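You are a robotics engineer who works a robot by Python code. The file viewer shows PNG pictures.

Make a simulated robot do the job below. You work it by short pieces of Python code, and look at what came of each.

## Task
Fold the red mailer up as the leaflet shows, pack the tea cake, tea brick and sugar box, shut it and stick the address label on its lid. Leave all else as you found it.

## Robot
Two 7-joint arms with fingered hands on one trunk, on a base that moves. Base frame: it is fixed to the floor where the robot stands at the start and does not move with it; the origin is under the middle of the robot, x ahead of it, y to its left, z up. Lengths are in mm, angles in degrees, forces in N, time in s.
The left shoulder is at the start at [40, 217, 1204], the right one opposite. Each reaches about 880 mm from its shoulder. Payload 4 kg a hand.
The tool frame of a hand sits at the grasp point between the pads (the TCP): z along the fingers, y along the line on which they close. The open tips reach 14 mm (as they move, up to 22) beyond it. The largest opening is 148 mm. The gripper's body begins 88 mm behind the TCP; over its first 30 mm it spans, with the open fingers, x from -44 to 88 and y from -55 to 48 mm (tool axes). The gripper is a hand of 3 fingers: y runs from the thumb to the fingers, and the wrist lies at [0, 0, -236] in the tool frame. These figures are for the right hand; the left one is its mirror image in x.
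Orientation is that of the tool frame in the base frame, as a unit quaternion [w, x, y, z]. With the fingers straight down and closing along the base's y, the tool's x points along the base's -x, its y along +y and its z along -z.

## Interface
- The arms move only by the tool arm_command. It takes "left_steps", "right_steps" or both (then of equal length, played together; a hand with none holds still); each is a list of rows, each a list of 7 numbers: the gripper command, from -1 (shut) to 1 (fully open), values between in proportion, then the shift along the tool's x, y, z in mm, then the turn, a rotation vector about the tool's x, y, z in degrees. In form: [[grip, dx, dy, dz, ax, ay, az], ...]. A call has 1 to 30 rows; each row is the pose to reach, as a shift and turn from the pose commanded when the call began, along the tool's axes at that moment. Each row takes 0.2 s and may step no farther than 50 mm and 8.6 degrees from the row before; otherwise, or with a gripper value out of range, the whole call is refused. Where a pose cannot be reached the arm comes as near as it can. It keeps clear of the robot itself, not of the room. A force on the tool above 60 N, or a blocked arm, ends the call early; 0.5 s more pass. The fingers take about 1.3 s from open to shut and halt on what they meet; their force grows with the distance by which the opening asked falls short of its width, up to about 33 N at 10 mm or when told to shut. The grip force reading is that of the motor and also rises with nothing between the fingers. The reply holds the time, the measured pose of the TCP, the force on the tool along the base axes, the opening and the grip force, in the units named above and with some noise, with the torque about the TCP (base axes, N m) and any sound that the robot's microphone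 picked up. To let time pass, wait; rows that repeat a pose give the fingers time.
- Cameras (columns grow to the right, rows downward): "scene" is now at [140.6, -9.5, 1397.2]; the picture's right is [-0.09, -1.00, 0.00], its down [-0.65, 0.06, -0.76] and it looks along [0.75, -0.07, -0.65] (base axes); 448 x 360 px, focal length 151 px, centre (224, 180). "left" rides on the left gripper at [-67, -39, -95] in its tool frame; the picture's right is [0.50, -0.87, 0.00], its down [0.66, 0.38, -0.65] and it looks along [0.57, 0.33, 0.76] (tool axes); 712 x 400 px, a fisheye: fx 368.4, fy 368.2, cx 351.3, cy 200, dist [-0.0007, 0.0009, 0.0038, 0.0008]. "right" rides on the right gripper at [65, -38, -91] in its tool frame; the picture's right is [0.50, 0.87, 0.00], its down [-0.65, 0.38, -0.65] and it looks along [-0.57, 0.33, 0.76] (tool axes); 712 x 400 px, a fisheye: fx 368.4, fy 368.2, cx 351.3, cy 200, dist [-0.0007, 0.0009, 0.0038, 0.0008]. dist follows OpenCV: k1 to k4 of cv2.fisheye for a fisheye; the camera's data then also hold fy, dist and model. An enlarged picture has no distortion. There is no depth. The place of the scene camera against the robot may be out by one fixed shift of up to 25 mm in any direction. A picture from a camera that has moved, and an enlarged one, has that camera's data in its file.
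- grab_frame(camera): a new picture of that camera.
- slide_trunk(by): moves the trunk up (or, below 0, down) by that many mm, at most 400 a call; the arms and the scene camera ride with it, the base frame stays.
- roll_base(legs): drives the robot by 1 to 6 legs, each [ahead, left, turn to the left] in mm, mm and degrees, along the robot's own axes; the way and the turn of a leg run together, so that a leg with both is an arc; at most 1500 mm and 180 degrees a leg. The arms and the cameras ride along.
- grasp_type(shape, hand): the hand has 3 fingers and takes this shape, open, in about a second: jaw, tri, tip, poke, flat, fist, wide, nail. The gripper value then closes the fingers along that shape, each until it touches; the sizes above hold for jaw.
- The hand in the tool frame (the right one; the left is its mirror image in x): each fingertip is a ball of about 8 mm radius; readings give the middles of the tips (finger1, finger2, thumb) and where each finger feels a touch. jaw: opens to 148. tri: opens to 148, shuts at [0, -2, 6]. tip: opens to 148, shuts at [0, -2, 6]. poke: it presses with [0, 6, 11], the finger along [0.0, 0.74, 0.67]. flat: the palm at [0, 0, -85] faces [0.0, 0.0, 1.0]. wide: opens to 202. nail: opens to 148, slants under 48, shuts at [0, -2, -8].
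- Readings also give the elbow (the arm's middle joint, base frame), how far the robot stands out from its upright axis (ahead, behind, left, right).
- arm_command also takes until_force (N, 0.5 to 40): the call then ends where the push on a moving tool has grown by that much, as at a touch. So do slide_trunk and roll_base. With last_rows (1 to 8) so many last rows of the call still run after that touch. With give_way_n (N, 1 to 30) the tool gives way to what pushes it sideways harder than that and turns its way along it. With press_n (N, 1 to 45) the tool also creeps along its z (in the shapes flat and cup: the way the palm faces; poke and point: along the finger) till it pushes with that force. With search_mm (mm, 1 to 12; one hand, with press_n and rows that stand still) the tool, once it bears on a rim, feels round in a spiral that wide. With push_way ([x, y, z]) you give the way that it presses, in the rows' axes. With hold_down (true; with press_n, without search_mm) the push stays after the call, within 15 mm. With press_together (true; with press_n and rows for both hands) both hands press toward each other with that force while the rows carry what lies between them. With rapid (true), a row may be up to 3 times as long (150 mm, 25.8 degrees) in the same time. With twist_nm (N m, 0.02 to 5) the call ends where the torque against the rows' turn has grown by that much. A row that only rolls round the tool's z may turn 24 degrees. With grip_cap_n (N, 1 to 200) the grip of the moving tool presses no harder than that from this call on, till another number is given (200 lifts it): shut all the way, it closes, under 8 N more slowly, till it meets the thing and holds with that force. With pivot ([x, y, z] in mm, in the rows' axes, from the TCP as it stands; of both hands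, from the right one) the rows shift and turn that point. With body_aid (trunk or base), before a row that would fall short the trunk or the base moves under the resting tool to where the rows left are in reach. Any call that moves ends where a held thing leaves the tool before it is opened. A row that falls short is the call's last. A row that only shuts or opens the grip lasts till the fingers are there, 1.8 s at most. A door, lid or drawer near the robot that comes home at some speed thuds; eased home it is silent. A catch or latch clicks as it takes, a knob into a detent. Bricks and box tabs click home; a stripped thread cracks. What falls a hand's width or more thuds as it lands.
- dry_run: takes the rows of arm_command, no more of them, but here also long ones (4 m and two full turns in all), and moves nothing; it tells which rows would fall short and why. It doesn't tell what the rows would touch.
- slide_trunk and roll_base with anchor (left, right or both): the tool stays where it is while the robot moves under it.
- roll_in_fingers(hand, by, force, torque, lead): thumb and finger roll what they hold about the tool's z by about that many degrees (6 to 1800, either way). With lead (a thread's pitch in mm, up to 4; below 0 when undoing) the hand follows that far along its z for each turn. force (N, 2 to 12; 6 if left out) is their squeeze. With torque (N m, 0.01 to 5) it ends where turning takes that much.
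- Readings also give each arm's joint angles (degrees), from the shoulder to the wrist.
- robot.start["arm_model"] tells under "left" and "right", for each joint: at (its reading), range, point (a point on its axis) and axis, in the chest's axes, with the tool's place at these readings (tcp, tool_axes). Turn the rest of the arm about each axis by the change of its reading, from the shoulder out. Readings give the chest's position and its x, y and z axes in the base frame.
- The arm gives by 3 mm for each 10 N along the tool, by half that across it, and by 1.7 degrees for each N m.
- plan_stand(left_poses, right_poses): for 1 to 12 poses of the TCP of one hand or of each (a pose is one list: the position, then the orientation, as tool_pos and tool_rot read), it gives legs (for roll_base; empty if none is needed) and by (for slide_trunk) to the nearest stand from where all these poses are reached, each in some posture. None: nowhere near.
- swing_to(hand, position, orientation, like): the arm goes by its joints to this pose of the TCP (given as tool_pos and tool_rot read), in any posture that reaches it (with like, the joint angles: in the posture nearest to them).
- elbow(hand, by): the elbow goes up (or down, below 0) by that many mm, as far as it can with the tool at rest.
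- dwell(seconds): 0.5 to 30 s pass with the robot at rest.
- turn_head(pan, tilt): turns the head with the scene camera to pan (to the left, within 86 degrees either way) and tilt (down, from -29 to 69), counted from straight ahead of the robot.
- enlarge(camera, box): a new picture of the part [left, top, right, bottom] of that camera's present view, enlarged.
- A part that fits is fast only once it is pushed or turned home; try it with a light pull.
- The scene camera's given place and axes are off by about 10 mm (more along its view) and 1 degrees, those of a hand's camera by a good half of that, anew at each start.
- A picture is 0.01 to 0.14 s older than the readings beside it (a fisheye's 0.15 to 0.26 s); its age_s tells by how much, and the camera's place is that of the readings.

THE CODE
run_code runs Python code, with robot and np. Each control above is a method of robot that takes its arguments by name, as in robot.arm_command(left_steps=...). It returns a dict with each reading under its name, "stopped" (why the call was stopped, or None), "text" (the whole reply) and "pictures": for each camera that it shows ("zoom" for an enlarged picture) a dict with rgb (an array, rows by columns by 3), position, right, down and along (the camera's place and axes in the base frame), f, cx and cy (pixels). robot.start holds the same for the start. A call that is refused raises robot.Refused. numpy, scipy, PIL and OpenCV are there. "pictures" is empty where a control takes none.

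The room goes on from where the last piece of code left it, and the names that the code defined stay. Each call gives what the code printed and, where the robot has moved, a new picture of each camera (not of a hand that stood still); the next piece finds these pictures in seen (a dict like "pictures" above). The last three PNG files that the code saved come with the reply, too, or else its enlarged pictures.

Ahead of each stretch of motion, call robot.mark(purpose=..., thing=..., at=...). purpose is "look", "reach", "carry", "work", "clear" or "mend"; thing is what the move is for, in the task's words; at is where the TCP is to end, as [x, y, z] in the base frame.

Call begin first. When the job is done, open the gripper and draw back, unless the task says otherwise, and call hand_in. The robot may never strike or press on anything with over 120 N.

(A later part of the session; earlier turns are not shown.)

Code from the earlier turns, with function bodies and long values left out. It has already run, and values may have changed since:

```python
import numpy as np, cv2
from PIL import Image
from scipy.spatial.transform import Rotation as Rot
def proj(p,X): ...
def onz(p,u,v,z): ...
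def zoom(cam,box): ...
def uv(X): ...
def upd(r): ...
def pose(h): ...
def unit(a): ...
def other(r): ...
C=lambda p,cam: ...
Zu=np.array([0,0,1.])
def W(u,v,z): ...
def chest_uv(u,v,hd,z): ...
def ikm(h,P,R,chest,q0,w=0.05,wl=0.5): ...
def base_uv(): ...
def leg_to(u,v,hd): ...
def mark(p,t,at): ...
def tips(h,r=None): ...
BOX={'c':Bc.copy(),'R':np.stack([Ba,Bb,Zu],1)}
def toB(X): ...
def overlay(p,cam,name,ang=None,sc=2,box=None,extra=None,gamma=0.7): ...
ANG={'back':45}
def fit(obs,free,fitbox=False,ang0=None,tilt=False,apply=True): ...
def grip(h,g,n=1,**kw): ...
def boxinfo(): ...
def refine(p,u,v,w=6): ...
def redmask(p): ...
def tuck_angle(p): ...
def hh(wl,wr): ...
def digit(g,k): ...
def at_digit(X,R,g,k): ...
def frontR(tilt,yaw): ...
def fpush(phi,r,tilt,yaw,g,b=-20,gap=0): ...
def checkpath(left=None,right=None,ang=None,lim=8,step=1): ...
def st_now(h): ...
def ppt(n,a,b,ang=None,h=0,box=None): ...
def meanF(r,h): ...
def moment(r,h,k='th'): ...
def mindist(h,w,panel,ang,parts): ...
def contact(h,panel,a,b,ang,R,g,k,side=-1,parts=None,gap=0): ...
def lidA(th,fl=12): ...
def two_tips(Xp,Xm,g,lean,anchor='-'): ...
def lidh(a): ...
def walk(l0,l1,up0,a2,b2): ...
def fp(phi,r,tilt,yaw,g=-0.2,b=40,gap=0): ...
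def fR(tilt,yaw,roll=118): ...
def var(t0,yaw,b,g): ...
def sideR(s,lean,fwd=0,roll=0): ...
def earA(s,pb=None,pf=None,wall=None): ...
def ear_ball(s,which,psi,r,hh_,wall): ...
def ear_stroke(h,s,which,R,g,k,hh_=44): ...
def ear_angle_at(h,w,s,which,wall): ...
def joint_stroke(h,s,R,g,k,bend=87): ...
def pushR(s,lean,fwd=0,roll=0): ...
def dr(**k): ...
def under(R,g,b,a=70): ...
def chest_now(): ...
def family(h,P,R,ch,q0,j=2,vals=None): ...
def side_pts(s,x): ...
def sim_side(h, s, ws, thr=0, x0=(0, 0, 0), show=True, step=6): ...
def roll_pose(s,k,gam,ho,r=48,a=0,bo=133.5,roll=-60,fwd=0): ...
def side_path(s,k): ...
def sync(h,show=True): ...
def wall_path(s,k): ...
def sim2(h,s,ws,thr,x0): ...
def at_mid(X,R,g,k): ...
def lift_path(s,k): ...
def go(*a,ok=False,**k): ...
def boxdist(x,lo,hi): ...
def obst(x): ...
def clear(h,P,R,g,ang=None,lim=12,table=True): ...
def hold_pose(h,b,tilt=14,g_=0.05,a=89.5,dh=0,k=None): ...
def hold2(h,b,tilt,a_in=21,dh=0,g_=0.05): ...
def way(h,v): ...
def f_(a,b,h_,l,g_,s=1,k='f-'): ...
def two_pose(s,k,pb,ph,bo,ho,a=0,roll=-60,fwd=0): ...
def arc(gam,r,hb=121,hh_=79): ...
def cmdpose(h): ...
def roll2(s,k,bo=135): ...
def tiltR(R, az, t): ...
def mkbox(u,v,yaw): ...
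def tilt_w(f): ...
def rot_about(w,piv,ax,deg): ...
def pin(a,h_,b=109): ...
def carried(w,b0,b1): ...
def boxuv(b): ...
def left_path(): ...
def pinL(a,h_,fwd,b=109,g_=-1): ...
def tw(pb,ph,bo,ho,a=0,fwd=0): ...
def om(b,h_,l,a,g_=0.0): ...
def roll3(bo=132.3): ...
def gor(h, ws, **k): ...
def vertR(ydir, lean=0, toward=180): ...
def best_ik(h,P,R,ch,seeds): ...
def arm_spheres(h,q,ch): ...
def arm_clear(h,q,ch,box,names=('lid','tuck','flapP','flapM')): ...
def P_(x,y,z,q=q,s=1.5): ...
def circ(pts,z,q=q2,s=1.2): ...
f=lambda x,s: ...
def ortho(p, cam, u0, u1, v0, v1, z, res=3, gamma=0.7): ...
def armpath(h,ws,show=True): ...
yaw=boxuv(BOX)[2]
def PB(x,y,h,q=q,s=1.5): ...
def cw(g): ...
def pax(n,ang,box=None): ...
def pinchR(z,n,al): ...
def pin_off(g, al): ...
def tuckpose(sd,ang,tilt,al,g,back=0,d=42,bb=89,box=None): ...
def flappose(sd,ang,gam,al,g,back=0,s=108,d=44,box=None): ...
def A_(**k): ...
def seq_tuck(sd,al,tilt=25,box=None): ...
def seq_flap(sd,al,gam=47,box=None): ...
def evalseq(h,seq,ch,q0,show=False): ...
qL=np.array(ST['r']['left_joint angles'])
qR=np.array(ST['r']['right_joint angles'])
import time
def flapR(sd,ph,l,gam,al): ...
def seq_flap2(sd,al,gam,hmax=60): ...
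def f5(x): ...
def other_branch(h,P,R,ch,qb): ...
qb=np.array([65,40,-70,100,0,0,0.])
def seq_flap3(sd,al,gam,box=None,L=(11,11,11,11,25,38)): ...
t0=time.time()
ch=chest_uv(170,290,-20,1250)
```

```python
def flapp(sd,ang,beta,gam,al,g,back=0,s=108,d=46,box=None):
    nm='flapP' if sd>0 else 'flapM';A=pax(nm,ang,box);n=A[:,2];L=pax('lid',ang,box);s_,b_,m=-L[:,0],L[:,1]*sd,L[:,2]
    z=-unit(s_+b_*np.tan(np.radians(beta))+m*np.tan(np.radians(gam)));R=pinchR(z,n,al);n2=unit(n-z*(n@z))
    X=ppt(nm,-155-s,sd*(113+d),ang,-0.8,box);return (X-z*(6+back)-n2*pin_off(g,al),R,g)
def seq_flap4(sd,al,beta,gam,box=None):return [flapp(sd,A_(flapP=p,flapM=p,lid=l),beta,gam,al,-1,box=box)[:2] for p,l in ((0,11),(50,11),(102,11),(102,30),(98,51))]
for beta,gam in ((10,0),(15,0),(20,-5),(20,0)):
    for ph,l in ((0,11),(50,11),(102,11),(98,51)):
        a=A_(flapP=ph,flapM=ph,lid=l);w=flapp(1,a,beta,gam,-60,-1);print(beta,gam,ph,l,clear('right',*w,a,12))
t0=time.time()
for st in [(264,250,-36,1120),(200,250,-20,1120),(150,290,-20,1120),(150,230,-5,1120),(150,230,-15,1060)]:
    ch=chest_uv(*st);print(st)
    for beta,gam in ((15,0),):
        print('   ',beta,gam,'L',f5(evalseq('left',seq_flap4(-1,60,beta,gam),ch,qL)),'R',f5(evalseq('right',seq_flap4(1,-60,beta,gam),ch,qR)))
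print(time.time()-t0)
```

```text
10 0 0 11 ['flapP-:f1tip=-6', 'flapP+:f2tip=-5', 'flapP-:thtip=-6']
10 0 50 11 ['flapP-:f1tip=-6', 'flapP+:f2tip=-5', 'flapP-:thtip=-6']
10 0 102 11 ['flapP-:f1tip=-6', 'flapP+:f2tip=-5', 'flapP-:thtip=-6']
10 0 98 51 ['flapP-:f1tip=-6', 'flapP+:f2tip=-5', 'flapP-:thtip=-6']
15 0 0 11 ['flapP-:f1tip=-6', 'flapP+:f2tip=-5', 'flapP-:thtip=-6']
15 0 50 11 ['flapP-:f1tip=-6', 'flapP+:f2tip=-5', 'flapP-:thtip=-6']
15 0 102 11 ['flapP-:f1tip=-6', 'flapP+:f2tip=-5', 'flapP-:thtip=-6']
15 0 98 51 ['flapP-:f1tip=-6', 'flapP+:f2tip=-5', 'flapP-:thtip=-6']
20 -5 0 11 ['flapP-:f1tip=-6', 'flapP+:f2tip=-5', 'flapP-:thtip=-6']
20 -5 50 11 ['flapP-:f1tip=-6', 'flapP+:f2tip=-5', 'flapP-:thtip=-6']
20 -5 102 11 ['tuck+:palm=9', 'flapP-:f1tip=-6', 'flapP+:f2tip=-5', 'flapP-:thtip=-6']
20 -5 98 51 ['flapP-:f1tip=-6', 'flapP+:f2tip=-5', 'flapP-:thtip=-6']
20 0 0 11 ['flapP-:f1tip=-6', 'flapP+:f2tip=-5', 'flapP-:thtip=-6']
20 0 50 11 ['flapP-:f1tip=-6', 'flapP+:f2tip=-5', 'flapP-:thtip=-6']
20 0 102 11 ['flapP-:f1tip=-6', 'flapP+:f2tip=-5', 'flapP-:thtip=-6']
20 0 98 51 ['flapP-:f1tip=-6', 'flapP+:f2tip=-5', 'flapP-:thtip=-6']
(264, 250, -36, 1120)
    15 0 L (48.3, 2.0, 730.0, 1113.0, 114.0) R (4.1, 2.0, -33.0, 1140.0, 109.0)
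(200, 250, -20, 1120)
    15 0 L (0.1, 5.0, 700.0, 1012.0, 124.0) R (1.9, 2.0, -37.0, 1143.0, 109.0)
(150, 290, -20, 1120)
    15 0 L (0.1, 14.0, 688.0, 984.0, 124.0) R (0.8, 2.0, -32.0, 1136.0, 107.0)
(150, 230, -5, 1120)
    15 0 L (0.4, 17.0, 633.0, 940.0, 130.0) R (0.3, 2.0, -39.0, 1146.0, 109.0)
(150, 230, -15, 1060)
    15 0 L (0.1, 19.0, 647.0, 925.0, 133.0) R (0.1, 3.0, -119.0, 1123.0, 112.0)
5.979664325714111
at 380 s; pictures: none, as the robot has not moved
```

```python
for st in [(150,290,-20,1080),(120,290,-12,1080),(100,320,-20,1080)]:
    ch=chest_uv(*st);print(st)
    for beta in (15,25):
        print(' R',beta);evalseq('right',seq_flap4(1,-60,beta,0),ch,qR,True)
    print(' L');evalseq('left',seq_flap4(-1,60,12,0),ch,qL,True)
```

```text
(150, 290, -20, 1080)
 R 15
     [ 105.   25.  -90.   80. -108.   99.  -25.] 0.1 elb [ 379. -162. 1170.] wr [ 617.  -24. 1219.]
     [ 101.   26.  -83.   89. -114.  104.   31.] 0.0 elb [ 381. -165. 1152.] wr [ 593.    6. 1215.]
     [  97.   20.  -76.   88. -123.  110.   85.] 0.0 elb [ 407. -138. 1131.] wr [ 602.   45. 1213.]
     [  95.   23.  -79.  113. -143.  108.  104.] 0.0 elb [ 398. -153. 1116.] wr [ 512.   97. 1168.]
     [ 112.   16. -114.  132. -162.   95.  140.] 0.1 elb [ 404. -110. 1205.] wr [ 431.  139. 1081.]
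 R 25
     [  99.   31.  -83.   85. -106.   93.  -24.] 0.1 elb [ 360. -190. 1139.] wr [ 598.  -59. 1205.]
     [  96.   31.  -77.   93. -112.   96.   30.] 0.0 elb [ 362. -192. 1121.] wr [ 575.  -29. 1200.]
     [  91.   25.  -70.   93. -120.  102.   88.] 0.0 elb [ 389. -165. 1100.] wr [ 583.   10. 1199.]
     [  88.   28.  -73.  117. -142.  100.  104.] 0.0 elb [ 376. -180. 1078.] wr [ 497.   60. 1155.]
     [ 119.   19. -123.  134. -162.   74.  153.] 4.9 elb [ 377. -126. 1236.] wr [ 428.  101. 1081.]
 L
     [ 101.   30.  -85.   54. -117.  117.  -83.] 0.1 elb [ 618.  515. 1151.] wr [ 830.  348. 1222.]
     [  97.   35.  -75.   70. -125.  122.  -26.] 0.0 elb [ 616.  550. 1126.] wr [ 792.  353. 1218.]
     [  91.   33.  -64.   77. -136.  130.   30.] 0.0 elb [ 621.  537. 1099.] wr [ 763.  326. 1216.]
     [  75.   44.  -50.  108. -142.  117.   47.] 0.0 elb [ 599.  607. 1028.] wr [ 672.  378. 1171.]
     [  56.   55.  -45.  129. -151.   91.   60.] 0.0 elb [548. 679. 972.] wr [ 594.  427. 1083.]
(120, 290, -12, 1080)
 R 15
     [ 105.   33.  -91.   81. -109.  100.  -25.] 0.1 elb [ 380. -164. 1168.] wr [ 617.  -24. 1219.]
     [ 102.   33.  -84.   89. -115.  104.   31.] 0.0 elb [ 383. -167. 1151.] wr [ 593.    6. 1215.]
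     [  97.   28.  -77.   88. -123.  110.   85.] 0.0 elb [ 409. -139. 1131.] wr [ 602.   45. 1213.]
     [  95.   30.  -80.  113. -143.  108.  104.] 0.0 elb [ 400. -154. 1117.] wr [ 512.   97. 1168.]
     [ 113.   22. -117.  132. -162.   96.  140.] 0.1 elb [ 406. -110. 1205.] wr [ 431.  139. 1081.]
 R 25
     [ 100.   39.  -84.   85. -106.   93.  -24.] 0.1 elb [ 362. -192. 1138.] wr [ 598.  -59. 1205.]
     [  96.   39.  -78.   94. -112.   96.   31.] 0.0 elb [ 363. -194. 1121.] wr [ 575.  -29. 1200.]
     [  92.   33.  -71.   93. -120.  102.   89.] 0.0 elb [ 391. -167. 1102.] wr [ 583.   10. 1199.]
     [  88.   36.  -73.  117. -142.   99.  105.] 0.0 elb [ 378. -182. 1082.] wr [ 497.   60. 1155.]
     [ 120.   25. -128.  134. -162.   74.  154.] 4.9 elb [ 380. -124. 1239.] wr [ 428.  101. 1081.]
 L
     [ 101.    4.  -80.   12. -126.  119. -109.] 7.2 elb [ 551.  415. 1160.] wr [ 817.  351. 1221.]
     [  96.   16.  -71.   43. -134.  125.  -45.] 0.0 elb [ 565.  492. 1133.] wr [ 792.  353. 1218.]
     [  92.   16.  -62.   55. -144.  131.   14.] 0.0 elb [ 567.  495. 1110.] wr [ 763.  326. 1216.]
     [  77.   30.  -51.   93. -146.  116.   36.] 0.0 elb [ 553.  586. 1027.] wr [ 672.  378. 1171.]
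     [  60.   41.  -47.  116. -151.   91.   49.] 0.0 elb [504. 658. 954.] wr [ 594.  427. 1083.]
(100, 320, -20, 1080)
 R 15
     [ 104.   19.  -90.   61. -108.  101.  -40.] 0.1 elb [ 353. -101. 1166.] wr [ 617.  -24. 1219.]
     [ 101.   21.  -84.   72. -115.  104.   18.] 0.0 elb [ 349. -114. 1150.] wr [ 593.    6. 1215.]
     [  97.   16.  -77.   72. -123.  110.   72.] 0.0 elb [ 369.  -88. 1134.] wr [ 602.   45. 1213.]
     [  92.   22.  -77.  101. -142.  105.   94.] 0.0 elb [ 350. -122. 1104.] wr [ 512.   97. 1168.]
     [ 104.   22. -107.  122. -162.   92.  126.] 0.0 elb [ 346. -115. 1159.] wr [ 431.  139. 1081.]
 R 25
     [  99.   25.  -83.   66. -105.   96.  -38.] 0.1 elb [ 337. -132. 1139.] wr [ 598.  -59. 1205.]
     [  96.   27.  -77.   77. -111.   97.   18.] 0.0 elb [ 331. -142. 1122.] wr [ 575.  -29. 1200.]
     [  92.   21.  -71.   77. -120.  102.   76.] 0.0 elb [ 353. -117. 1105.] wr [ 583.   10. 1199.]
     [  86.   27.  -71.  105. -140.   96.   94.] 0.0 elb [ 329. -147. 1069.] wr [ 497.   60. 1155.]
     [ 109.   26. -116.  125. -162.   71.  139.] 0.5 elb [ 320. -137. 1180.] wr [ 422.  100. 1072.]
 L
     [ 102.   10.  -85.   12. -122.  119. -107.] 5.5 elb [ 557.  422. 1160.] wr [ 820.  351. 1221.]
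     [  97.   23.  -74.   45. -130.  123.  -41.] 0.0 elb [ 572.  505. 1136.] wr [ 792.  353. 1218.]
     [  92.   23.  -64.   56. -142.  130.   18.] 0.0 elb [ 575.  504. 1111.] wr [ 763.  326. 1216.]
     [  77.   37.  -51.   93. -145.  115.   40.] 0.0 elb [ 563.  594. 1031.] wr [ 672.  378. 1171.]
     [  59.   48.  -47.  117. -151.   89.   54.] 0.0 elb [519. 669. 967.] wr [ 594.  427. 1083.]
at 380 s; pictures: none, as the robot has not moved
```

```python
def holdpose(ang,g=0.42,s=108,m=75,bb=107,tilt=12,box=None):
    L=pax('lid',ang,box);s_,b_,m_=-L[:,0],L[:,1],L[:,2];z=-b_*np.cos(np.radians(tilt))+m_*np.sin(np.radians(tilt))
    R=pinchR(z,m_,-60);X=ppt('lid',-155-s,bb,ang,m,box);return at_digit(X,R,g,'f-')
def pusher(ang,R,d=52,b=-20,off=0):
    n=pax('tuck',ang)[:,2];X=ppt('tuck',-310-d,b,ang,0);lo_,hi_=0,60
    for _ in range(14):
        t=(lo_+hi_)/2;w=(X-n*t-R[:,2]*6,R,-1)
        if mindist('left',w,'tuck',ang,('f','th'))<0.8+off:lo_=t
        else:hi_=t
    return w
aH=A_(flapP=90,flapM=90,lid=50);print(clear('right',*holdpose(aH),aH,14))
def seq_push():
    out=[]
    for ph,l,tl in ((0,50,10),(50,50,20),(105,50,28),(102,75,32)):
        a=A_(flapP=90,flapM=90,lid=l,tuck=ph);out.append(pusher(a,vertR(235+yaw,tl,170+yaw))[:2])
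    return out
t0=time.time()
for st in [(150,290,-20,1090),(125,310,-22,1090),(140,330,-28,1090),(120,340,-28,1060),(140,330,-28,1130)]:
    ch=chest_uv(*st);r1=evalseq('right',seq_flap4(1,-60,10,-3),ch,qR);l1=evalseq('left',seq_flap4(-1,60,10,0),ch,qL)
    print(st,'R',f5(r1),r1[5][-1].round(),'L',f5(l1),l1[5][0].round())
    r2=evalseq('right',[holdpose(aH)[:2]],ch,r1[5][2]);l2=evalseq('left',seq_push(),ch,l1[5][-1]);print('      hold',f5(r2),r2[5][0].round(),'push',f5(l2),l2[5][-1].round())
print(time.time()-t0)
```

```text
['lid-:f1tip=3', 'lid-:thtip=4', 'tuck-:thtip=3', 'sideP-:f22=11', 'spineP-:f22=10', 'innerP-:f22=11', 'flapP+:f12=9', 'flapP-:f22=1']
(150, 290, -20, 1090) R (0.1, 3.0, -110.0, 1130.0, 115.0) [ 105.   15. -106.  128. -161.  106.  129.] L (0.1, 10.0, 680.0, 990.0, 129.0) [ 101.   30.  -86.   56. -118.  116.  -81.]
      hold (0.0, 13.0, -229.0, 1090.0, 42.0) [  92.   40. -115.   94. -151.  -42.   58.] push (0.0, 8.0, 596.0, 1050.0, 137.0) [  80.   43.  -79.  136. -156.  106.  103.]
(125, 310, -22, 1090) R (0.1, 3.0, -86.0, 1123.0, 115.0) [ 102.   17. -104.  122. -161.  102.  122.] L (0.1, 10.0, 679.0, 991.0, 129.0) [ 101.   26.  -86.   44. -119.  116.  -87.]
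      hold (0.0, 15.0, -195.0, 1088.0, 51.0) [  92.   34. -115.   83. -149.  -51.   63.] push (0.0, 9.0, 600.0, 1051.0, 136.0) [  81.   43.  -79.  131. -155.  104.  101.]
(140, 330, -28, 1090) R (0.1, 3.0, -66.0, 1117.0, 115.0) [ 100.   15. -101.  121. -161.  100.  118.] L (0.1, 7.0, 689.0, 1008.0, 129.0) [ 101.   37.  -86.   60. -119.  116.  -76.]
      hold (0.1, 44.0, -117.0, 904.0, 80.0) [  54.   21.  -41.   78.  -84.   80. -102.] push (0.0, 7.0, 589.0, 1063.0, 137.0) [  83.   46.  -83.  137. -157.  107.  108.]
(120, 340, -28, 1060) R (0.2, 6.0, -29.0, 1102.0, 118.0) [ 100.   16.  -96.  116. -158.  100.  110.] L (0.1, 11.0, 682.0, 988.0, 132.0) [ 105.   30.  -88.   45. -120.  120.  -86.]
      hold (0.1, 41.0, -101.0, 895.0, 85.0) [  58.   18.  -39.   72.  -87.   85. -103.] push (0.0, 11.0, 593.0, 1041.0, 139.0) [  84.   45.  -77.  132. -153.  109.  102.]
(140, 330, -28, 1130) R (0.1, 2.0, -73.0, 1136.0, 111.0) [ 102.   12. -111.  121. -162.   92.  129.] L (0.1, 3.0, 694.0, 1030.0, 124.0) [  97.   38.  -84.   63. -119.  111.  -73.]
      hold (0.0, 15.0, -164.0, 1099.0, 59.0) [  86.   27. -115.   75. -149.  -59.   64.] push (0.0, 3.0, 591.0, 1089.0, 134.0) [  81.   46.  -89.  136. -161.  101.  113.]
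11.700342178344727
at 380 s; pictures: none, as the robot has not moved
```

```python
mark('look','floor beside the window',pose('left')[0])
r=robot.turn_head(pan=86,tilt=55);upd(r);p=robot.grab_frame(camera='scene')['pictures']['scene'];q=C(p,'scene')
im=cv2.resize((255*(p['rgb']/255.)**0.6).astype(np.uint8),None,fx=2.5,fy=2.5,interpolation=cv2.INTER_CUBIC)
for a in range(0,360,10):
    X=W(120+300*np.cos(np.radians(a)),335+300*np.sin(np.radians(a)),0)
    if (X-q['position'])@q['along']>50:cv2.circle(im,tuple(int(v) for v in (proj(q,X)+.5)*2.5),3,(255,255,0),-1)
Image.fromarray(im).save('a.png')
```

```text
at 381 s; pictures: scene, a.png
```

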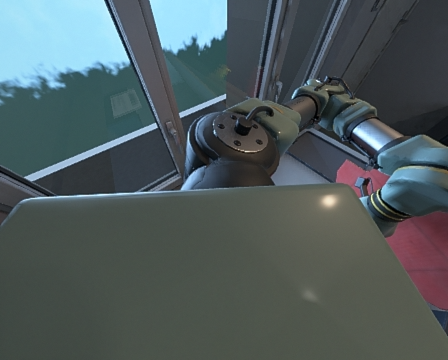

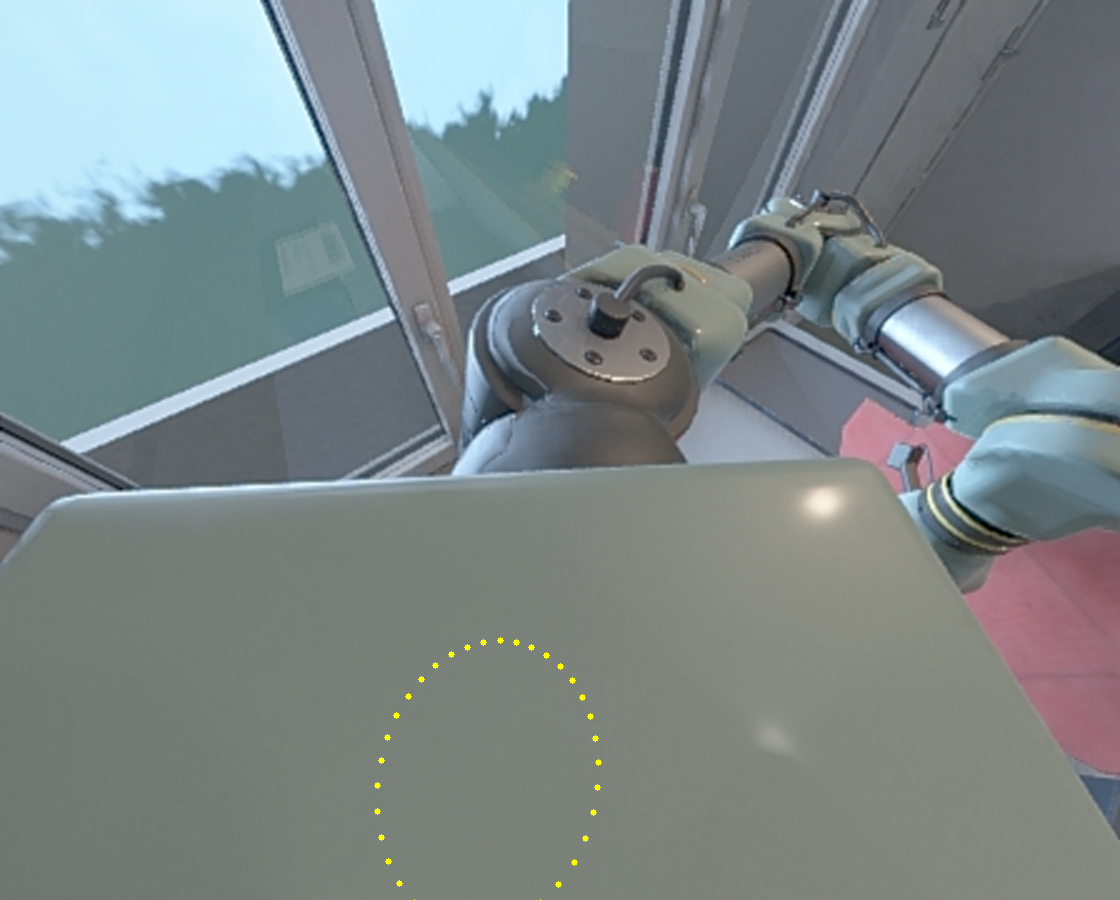

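```python
r=robot.turn_head(pan=12,tilt=42);upd(r)
leg=leg_to(122,335,-27);print(leg)
mark('reach','side flaps of the lid',flapp(-1,ANG,10,0,60,-1)[0])
r=other(robot.roll_base(legs=[leg]));print(base_uv())
zs=zoom('scene',[170,110,290,215]);overlay(zs,'scene','a.png',sc=2)
```

```text
[-165.65696094524534, -1.7748027884604638, 9.100000000000001]
left pos [583.7 214.6 925.6] uv [517.5 344.9 925.6] F [-0.5 -0.6 -0.9] w 80.0 gf 0.0 elb [ 603.  621. 1131.] q [  75.   49.  -79.  138. -136.  117.   55.]
right pos [287.9 -87.  969.7] uv [300.3 -17.4 969.7] F [-0.3  0.  -0.1] w 46.4 gf 0.0 elb [ 132. -237. 1199.] q [  91.   57.  -88.  144. -124.  112.  129.]
t 385.5 stopped None ['stops so far: 1, the hardest at 86 N']
base [200.5, 293.4, -40.4] chest [204.4, 290.2, 1194.9] [-365.0, 140.0]
(np.float64(126.46729928441152), np.float64(332.0991300977873), -26.9)
at 385 s; pictures: scene, right, left, a.png
```

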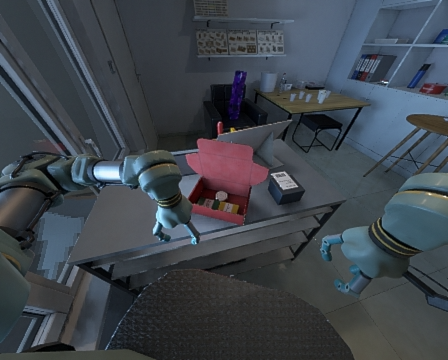

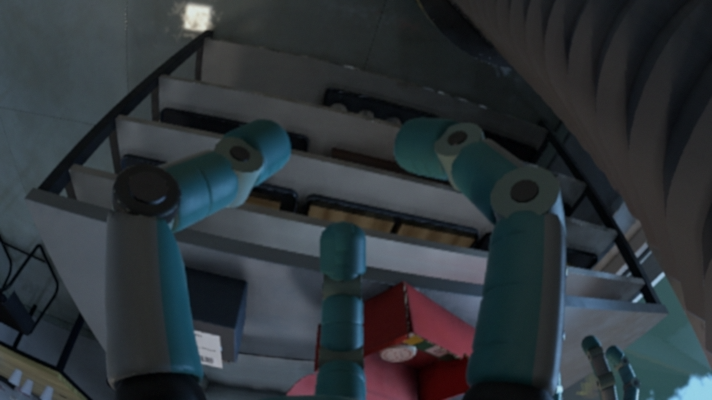

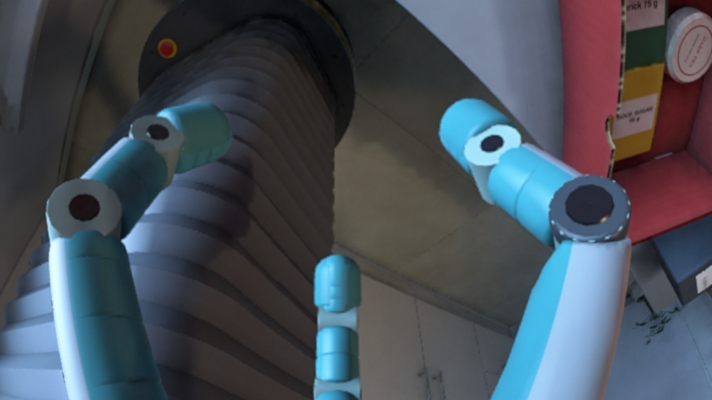

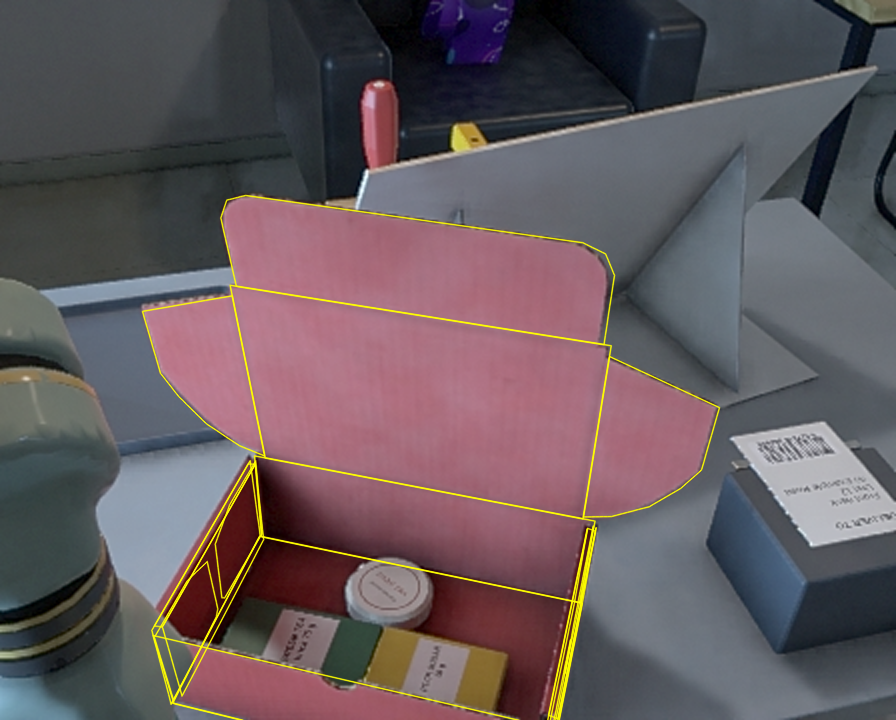

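```python
BL,GL,BR,GRm=10,0,10,-3
def FL(a,g,back=0):return flapp(-1,a,BL,GL,60,g,back)
def FR(a,g,back=0):return flapp(1,a,BR,GRm,-60,g,back)
DZ=120
wl=FL(ANG,-0.45,62);wr=FR(ANG,-0.45,62);PL,RL=cmdpose('left');PR,RR=cmdpose('right')
for h,w,R0 in (('left',wl,RL),('right',wr,RR)):print(h,uv(w[0]).round(),Rot.from_matrix(R0.T@w[1]).as_rotvec(degrees=True).round())
def slerp(R0,R1,t):return R0@Rot.from_rotvec(Rot.from_matrix(R0.T@R1).as_rotvec()*t).as_matrix()
Lw=[(W(690,385,1050),slerp(RL,wl[1],.5),-0.2),(wl[0]+Zu*DZ,wl[1],-0.45)]
Rw=[(W(500,-30,1050),slerp(RR,wr[1],.5),-0.45),(wr[0]+Zu*DZ,wr[1],-0.45)]
checkpath(Lw,Rw,lim=25);armpath('left',Lw);armpath('right',Rw)
r=go(left=Lw,right=Rw,dry=True);print(r['text'][:1500])
```

```text
left [ 831.  303. 1055.] [10.  4. 70.]
right [ 665.    7. 1055.] [   3.  -14. -136.]
18 steps
err 0 margin 11 clear (170, 'tuck', 'wrist') last q [ 111.   29.  -94.   42. -116.  123.  -91.]
err 0 margin 4 clear (197, 'tuck', 'wrist') last q [ 114.    6. -100.   43. -100.  113.  -57.]
18 rows; every row is in reach
left fingertips at the last pose, as now bent (base frame): [[923.0, 114.0, 1165.0], [844.0, 133.0, 1163.0], [866.0, 55.0, 1180.0]]
right fingertips at the last pose, as now bent (base frame): [[643.0, -177.0, 1166.0], [625.0, -126.0, 1167.0], [677.0, -138.0, 1175.0]]
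every row is in reach
left fingertips at the last pose, as now bent (base frame): [[923.0, 114.0, 1165.0], [844.0, 133.0, 1163.0], [866.0, 55.0, 1180.0]]
right fingertips at the last pose, as now bent (base frame): [[643.0, -177.0, 1166.0], [625.0, -126.0, 1167.0], [677.0, -138.0, 1175.0]]
at 385 s; pictures: scene
```

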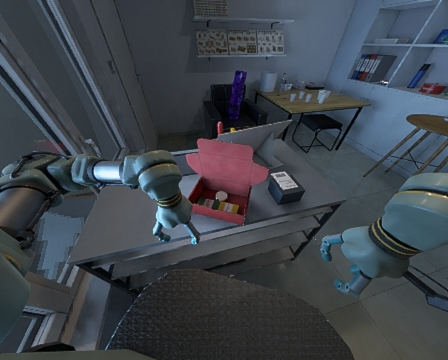

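```python
Lw=[(W(690,380,1020),slerp(RL,wl[1],.5),-0.2),(wl[0]+Zu*8,wl[1],-0.45)]
Rw=[(W(500,-30,1020),slerp(RR,wr[1],.5),-0.45),(wr[0]+Zu*8,wr[1],-0.45)]
checkpath(Lw,Rw,lim=15);d=dr(left=Lw,right=Rw);print(d)
if 'every row' in d:
    go(left=Lw,right=Rw,vmax=42,grip_cap_n=200)
    r=other(robot.slide_trunk(by=-115,anchor='both'))
    pl=robot.grab_frame(camera='left')['pictures']['left'];pr=robot.grab_frame(camera='right')['pictures']['right'];zs=zoom('scene',[160,105,300,225])
    overlay(pl,'left','a.png',sc=1.5);overlay(pr,'right','b.png',sc=1.5);overlay(zs,'scene','c.png',sc=2)
```

```text
18 steps
every row is in reach
left pos [ 878.7  101.6 1063.5] uv [ 830.7  303.9 1063.5] F [ 0.9 -0.5 -0.5] w 41.0 gf 0.0 elb [ 622.  549. 1246.] q [ 100.   38.  -89.   60. -115.  109.  -75.]
right pos [ 649.6 -147.6 1063.4] uv [ 666.1    8.1 1063.4] F [ 0.  -0.5 -0.3] w 40.7 gf 0.2 elb [ 354.  -86. 1278.] q [ 104.   13.  -99.   61. -102.   98.  -41.]
t 390.3 stopped None ["left joints allow a turn about the tool's z of: [100.0, -260.0]", "right joints allow a turn about the tool's z of: [220.0, -130.0]", 'stops so far: 1, the hardest at 86 N']
left pos [ 879.   101.3 1063.9] uv [ 831.1  303.7 1063.9] F [ 0.4 -0.3 -0.5] w 41.0 gf 0.0 elb [ 607.  510. 1204.] q [ 112.   30.  -94.   45. -116.  123.  -89.]
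right pos [ 649.2 -148.7 1064.3] uv [ 666.     7.  1064.3] F [-0.5 -0.2 -0.1] w 40.7 gf 0.1 elb [ 358.  -45. 1230.] q [ 115.    7. -102.   46.  -98.  112.  -56.]
t 392.9 stopped None ['stops so far: 1, the hardest at 86 N']
base [200.6, 293.3, -40.4] chest [209.0, 291.8, 1080.2] [-250.0, 255.0]
at 393 s; pictures: scene, right, left, a.png, b.png, c.png
```

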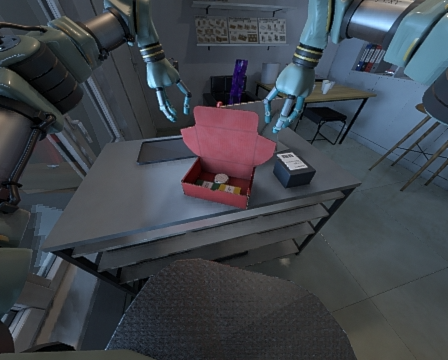

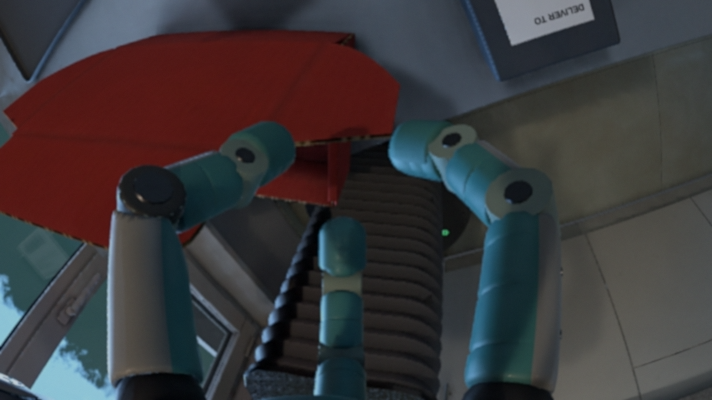

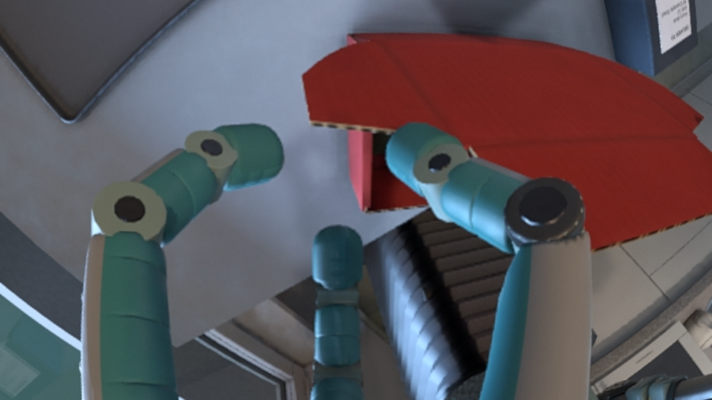

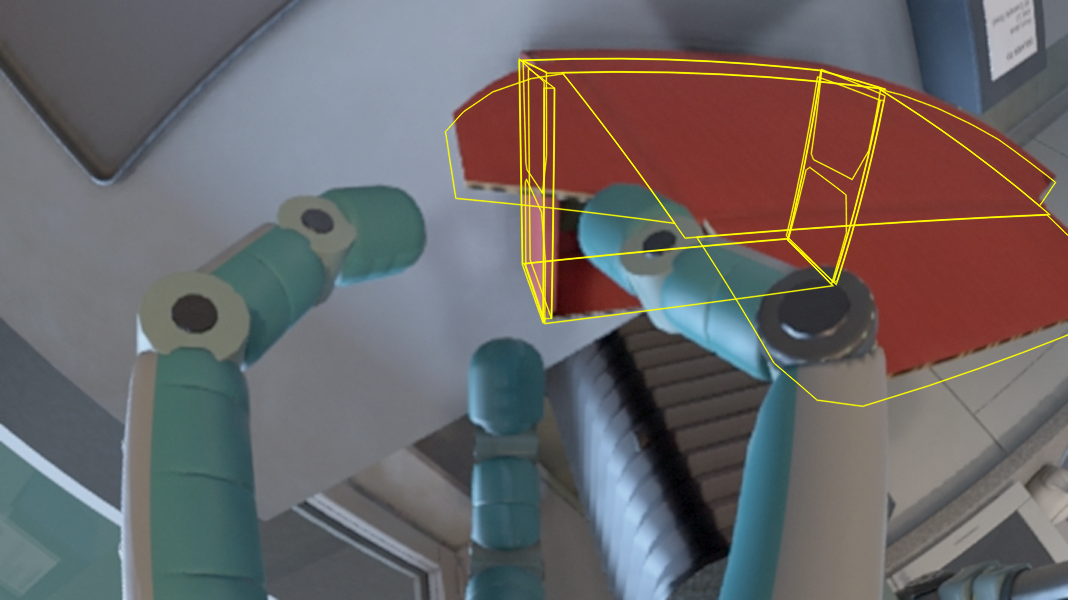

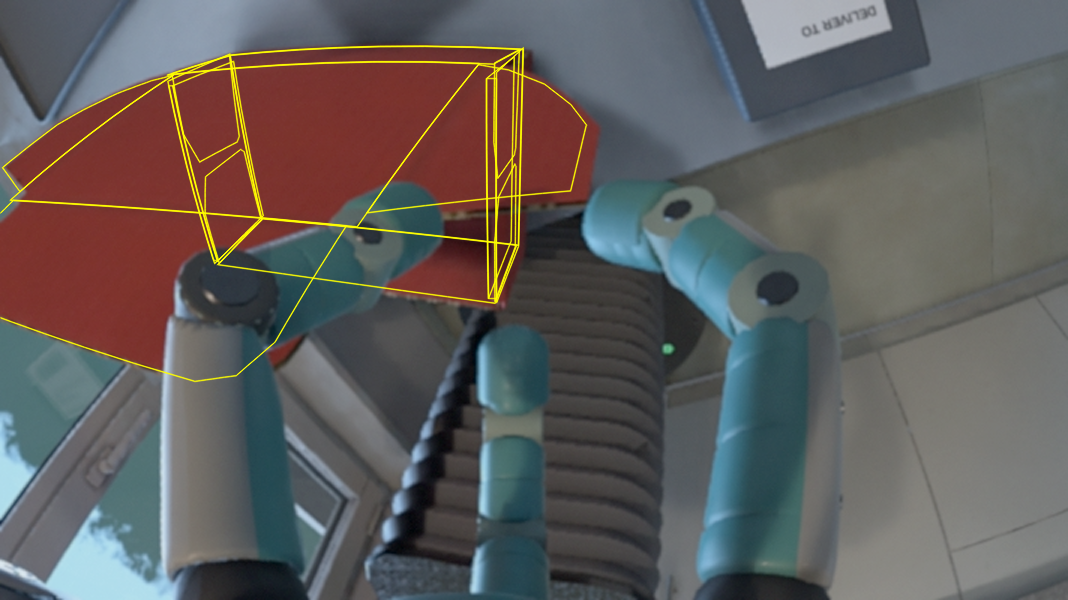

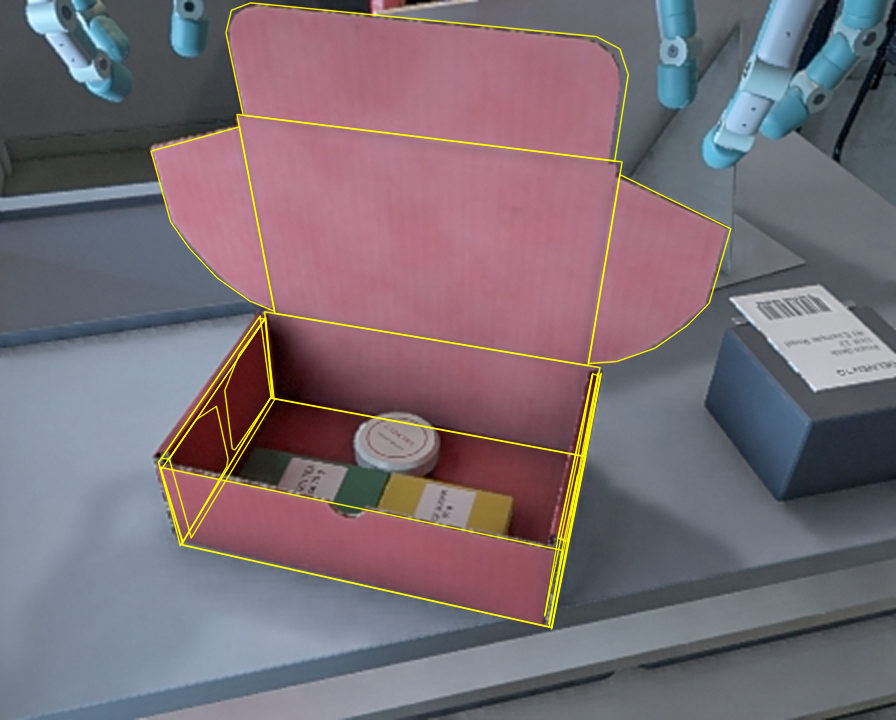

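```python
obs=[(pl,'left',1.5,[('flapM',-277,-178,464,183),('flapM',-223,-178,455,113),('base',-78,-122.5,523,51),('sideM',79,-198.5,544,316),('flapP',-223,178,1056,177)]),
(pr,'right',1.5,[('flapP',-277,178,591,201),('flapP',-223,178,599,127),('base',-78,122.5,531,50),('sideP',79,198.5,503,308),('flapM',-223,-178,5,166)]),
(zs,'scene',2,[('base',78,-122.5,180,544),('base',78,122.5,553,627),('flapM',-277,-178,151,148),('flapP',-277,178,730,227),('lid',-310,113,617,163),('lid',-310,-113,240,117),('sideM',-79,-198.5,259,314),('sideP',-79,198.5,601,373),('front',152.3,121,557,547),('front',152.3,-121,160,460)])]
fit(obs,['lid','back','front'],True);print(boxuv(BOX))
zl=zoom('left',[280,10,480,210]);zr=zoom('right',[230,10,430,210]);overlay(zl,'left','a.png',sc=1.3);overlay(zr,'right','b.png',sc=1.3)
```

```text
{'lid': 10.1, 'back': 86.8, 'front': 89.0} box [ 0.2 -1.5 -0.9] res [ -0.9   2.2  -2.1   4.8  -0.7   2.9  -1.2   1.7 -44.7 -26.1  -5.5  -0.8  -3.8   2.   -3.6   0.1  -5.   -3.5  41.4 -35.7   1.6  -2.3  -1.5   0.5
   3.    0.7   2.3   2.4   4.6  -0.    0.4  -2.6   3.8  -0.3   1.9   0.7   2.8   0.7   1.7   0.6]
[686.5 189.2 -30.8]
at 393 s; pictures: a.png, b.png
```

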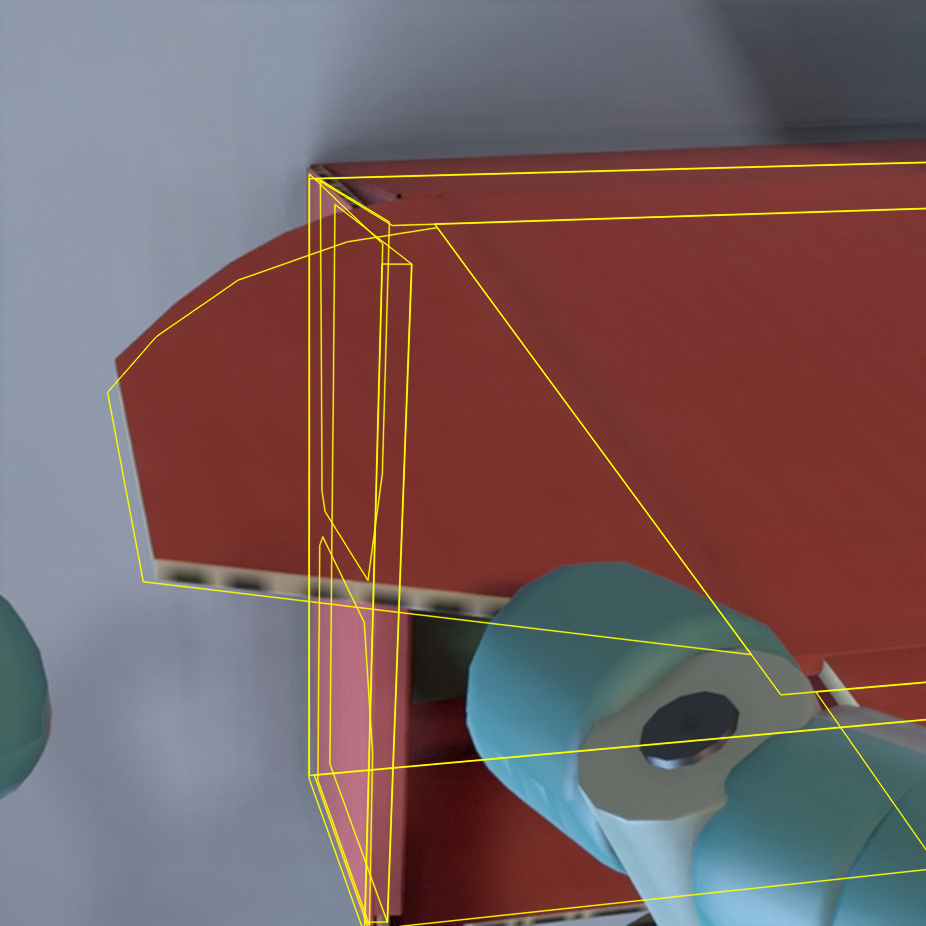

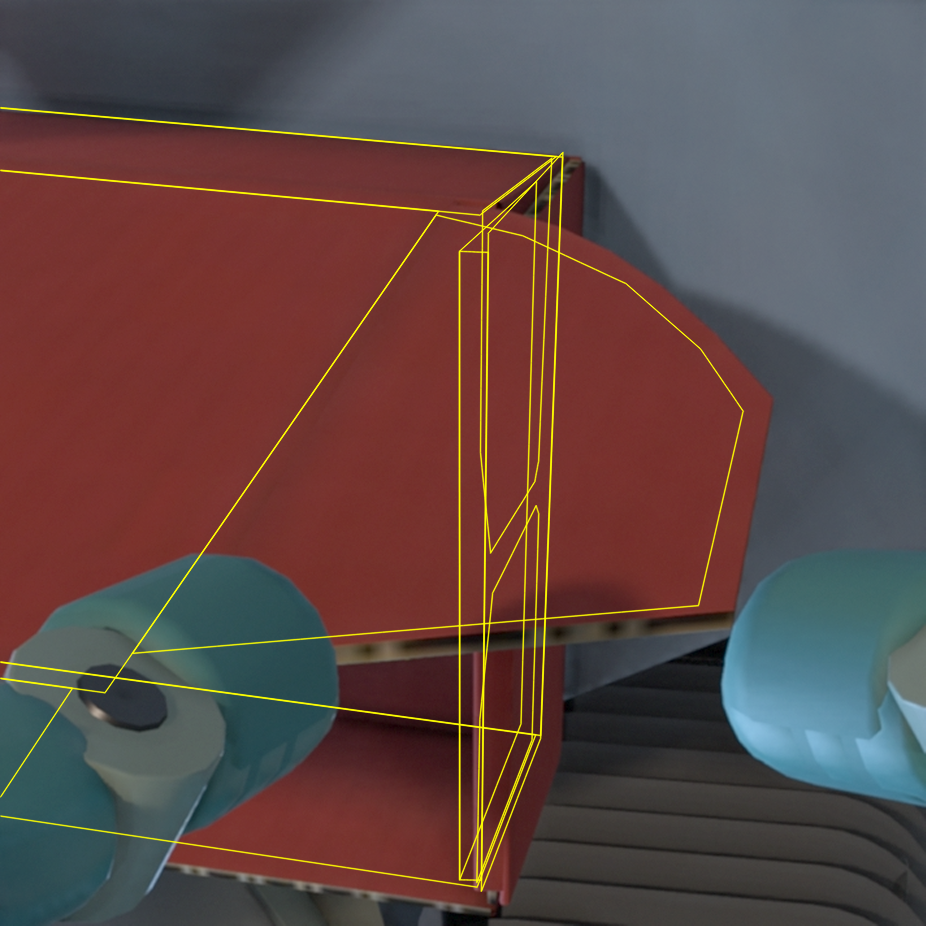

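```python
obs=[(zl,'left',1.3,[('flapM',-277,-178,157,578),('flapM',-223,-178,116,370),('base',-78,-122.5,316,170),('sideM',79,-198.5,365,918),('spineM',75.5,-204,398,913)]),
(zr,'right',1.3,[('flapP',-277,178,730,630),('flapP',-223,178,772,412),('base',-78,122.5,580,162),('sideP',79,198.5,508,905)]),
(pl,'left',1.5,[('flapP',-277,178,1056,179)]),(pr,'right',1.5,[('flapM',-277,-178,3,168)])]
a0,b0=dict(ANG),dict(BOX)
fit(obs,['lid','flapP','flapM'],True,apply=False);print()
fit(obs,['lid'],True);print(boxuv(BOX))
for nm,zz,cam,pt,px in (('L',zl,'left',('flapM',-277,-178),(157,578)),('R',zr,'right',('flapP',-277,178),(730,630))):
    X=ppt(*pt);print(nm,toB(X).round(1),toB(onz(C(zz,cam),f(px[0],1.3),f(px[1],1.3),X[2])).round(1),toB(C(zz,cam)['position']).round())
overlay(zl,'left','a.png',sc=1.3);overlay(zr,'right','b.png',sc=1.3)
```

```text
{'lid': 12.2, 'flapP': -4.2, 'flapM': -1.8} box [-1.4 -2.3 -0.6] res [ 1.7  0.2  2.1  1.2  1.9 -0.2  1.6  2.  -0.8  0.5 -1.1 -1.8 -1.2 -0.7 -0.9 -0.2 -5.1 -2.8  0.3  6.6  1.  -3.4]

{'lid': 10.6} box [-1.3 -2.7 -0.3] res [ 1.5 -0.6  1.9  1.9  1.7  0.1  2.2  2.2 -0.3  0.6 -1.  -1.9 -1.4  0.6 -1.1 -1.5 -4.5 -3.6  0.1  6.4  0.5 -4.2]
[685.8 186.3 -31.1]
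L [ -66.1 -176.9  196.7] [ -65.7 -178.4  196.7] [-134. -190.  359.]
R [-66.1 176.9 196.7] [-64.2 178.2 196.7] [-152.  185.  368.]
at 393 s; pictures: a.png, b.png
```

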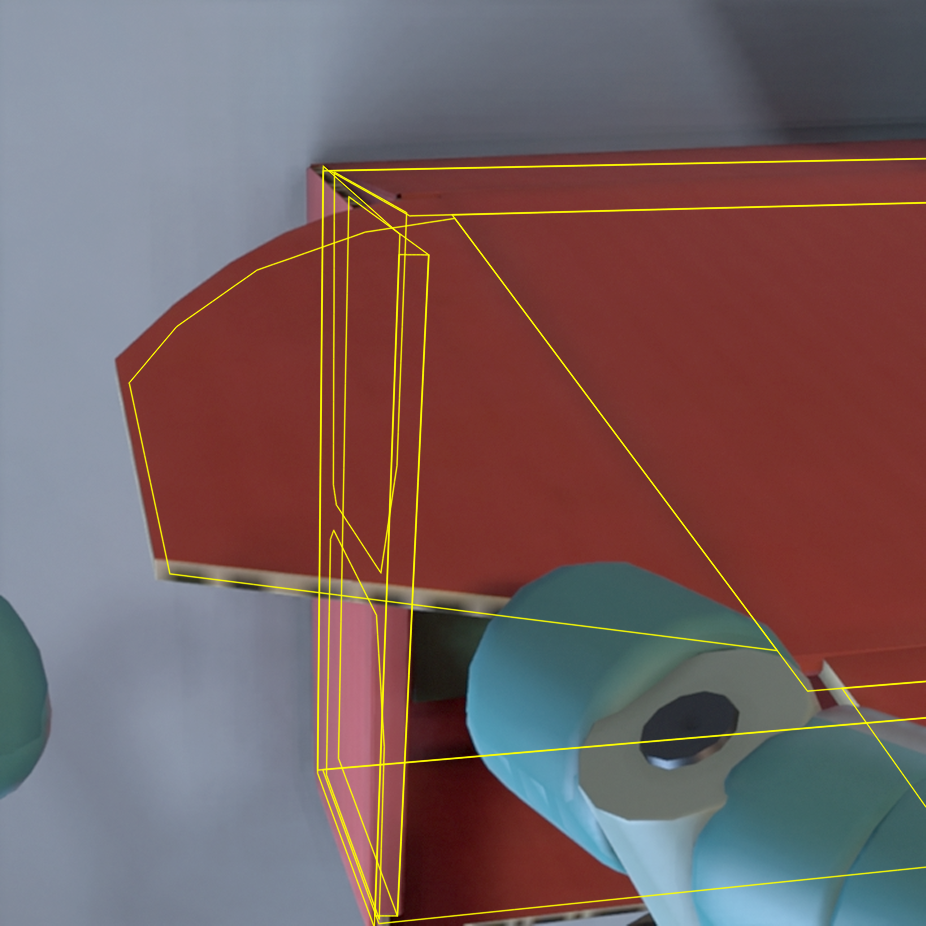

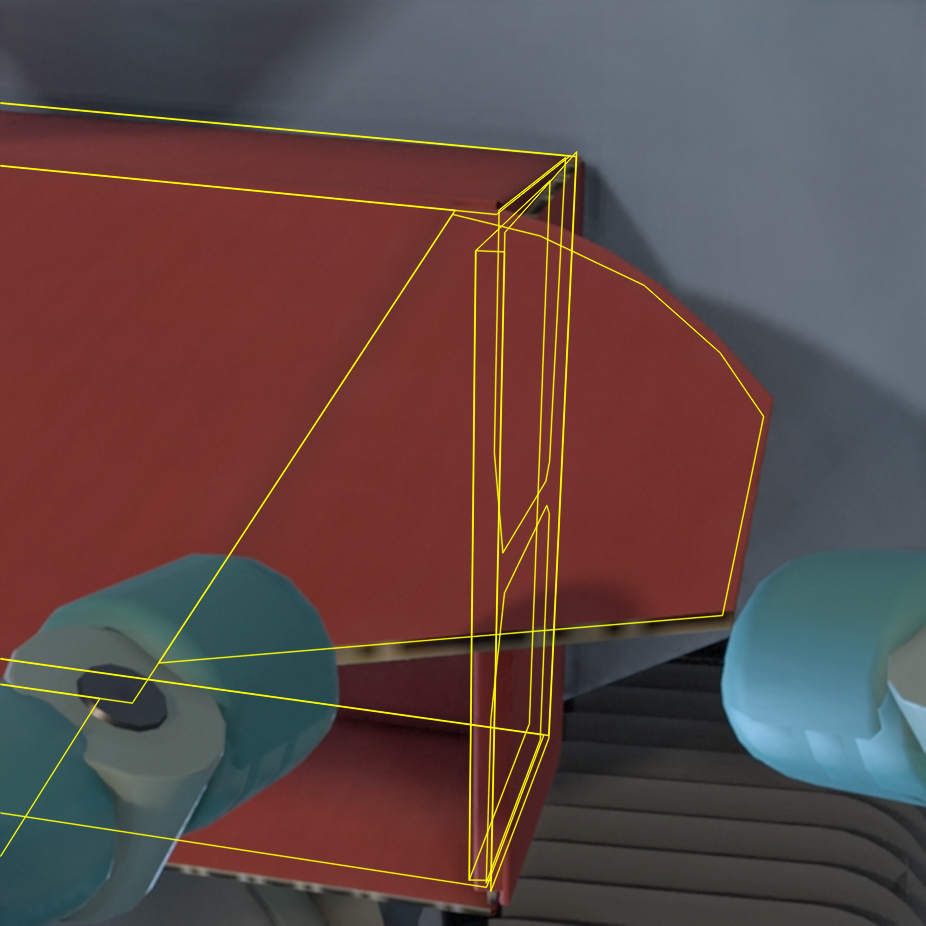

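```python
def drl(left=None,right=None):
    kw={}
    for h,ws in (('left',left),('right',right)):
        if ws:
            P0,R0=cmdpose(h);kw[h+'_steps']=[[w[2],*(R0.T@(w[0]-P0)),*Rot.from_matrix(R0.T@w[1]).as_rotvec(degrees=True)] for w in ws]
            kw[h+'_steps']=[[float(x) for x in r_] for r_ in kw[h+'_steps']]
    return '\n'.join(l for l in robot.dry_run(**kw)['text'].split('\n') if 'fingertips' not in l)
L0=ANG['lid']
keys=[(0,L0),(15,L0),(30,L0),(45,L0),(60,L0),(75,L0),(90,L0),(102,L0),(102,18),(102,25),(102,31),(101,37),(100,43),(98,47),(97,51)]
Lw=[FL(ANG,-0.45,30)]+[FL(A_(flapP=p,flapM=p,lid=l),-1) for p,l in keys];Rw=[FR(ANG,-0.45,30)]+[FR(A_(flapP=p,flapM=p,lid=l),-1) for p,l in keys]
print(drl(Lw,Rw))
checkpath([FL(ANG,-0.45,30),FL(ANG,-0.45,0)],[FR(ANG,-0.45,30),FR(ANG,-0.45,0)],lim=8)
```

```text
every row is in reach
4 steps
at 393 s; pictures: scene
```

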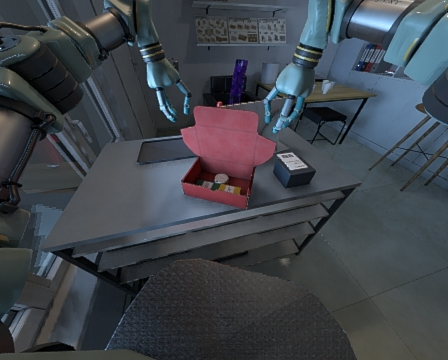

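```python
mark('reach','side flaps of the lid',FL(ANG,-1)[0])
go(left=[FL(ANG,-0.45,35),FL(ANG,-0.45,0)],right=[FR(ANG,-0.45,35),FR(ANG,-0.45,0)],vmax=18)
r=go(left=[FL(ANG,-0.65),FL(ANG,-0.82),FL(ANG,-1)],right=[FR(ANG,-0.65),FR(ANG,-0.82),FR(ANG,-1)],hold=3,grip_cap_n=20,ok=True)
print(r['left_fingertips'],r['right_fingertips']);print([toB(t).round(1) for t in tips('left')],[toB(t).round(1) for t in tips('right')])
```

```text
left pos [874.3  82.2 993.4] uv [831.  284.  993.4] F [0.8 0.8 0.5] w 41.0 gf 0.0 elb [ 623.  520. 1160.] q [ 104.   33.  -90.   54. -115.  114.  -80.]
right pos [ 652.5 -143.7  992.9] uv [668.   12.6 992.9] F [ 0.2 -0.3 -0.1] w 40.7 gf 0.1 elb [ 357.  -70. 1194.] q [ 109.   11. -100.   57. -100.  102.  -43.]
t 394.4 stopped None ["left joints allow a turn about the tool's z of: [90.0, -270.0]", "right joints allow a turn about the tool's z of: [220.0, -120.0]", 'stops so far: 1, the hardest at 86 N']
left pos [870.8  86.2 992.9] uv [826.6 287.1 992.9] F [-2.5 -0.9  0.7] w 1.2 gf 20.0 elb [ 617.  526. 1160.] q [ 104.   34.  -90.   56. -115.  113.  -78.]
right pos [ 646.5 -140.   994.1] uv [661.3  14.8 994.1] F [0.9 0.4 0.1] w 1.3 gf 17.6 elb [ 353.  -77. 1196.] q [ 109.   12.  -99.   60. -100.  102.  -41.]
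t 396.9 stopped None ['left_mean force: [-0.71, -0.29, -0.09]', 'left_touch: [-, [4.7, 2.2, 6.4], -]', 'right_mean force: [0.66, 0.25, 0.27]', 'right_touch: [-, [-4.6, 2.6, 5.9], [-0.4, -4.6, 5.6]]', "left joints allow a turn about the tool's z of: [90.0, -270.0]", "right joints allow a turn about the tool's z of: [220.0, -130.0]", 'stops so far: 1, the hardest at 86 N']
[[-5.8, 3.2, 4.6], [8.6, 5.3, 6.3], [-0.2, -5.8, 5.0]] [[5.4, 2.1, 5.0], [-8.7, 3.9, 5.7], [0.3, -7.1, 5.5]]
[array([ -72.7, -163.8,  183.6]), array([ -59.4, -158.2,  181.1]), array([ -72.2, -153.3,  185. ])] [array([-71.5, 163.1, 184.5]), array([-58.4, 157.7, 183.7]), array([-71.6, 152.7, 185.7])]
at 397 s; pictures: scene, right, left
```

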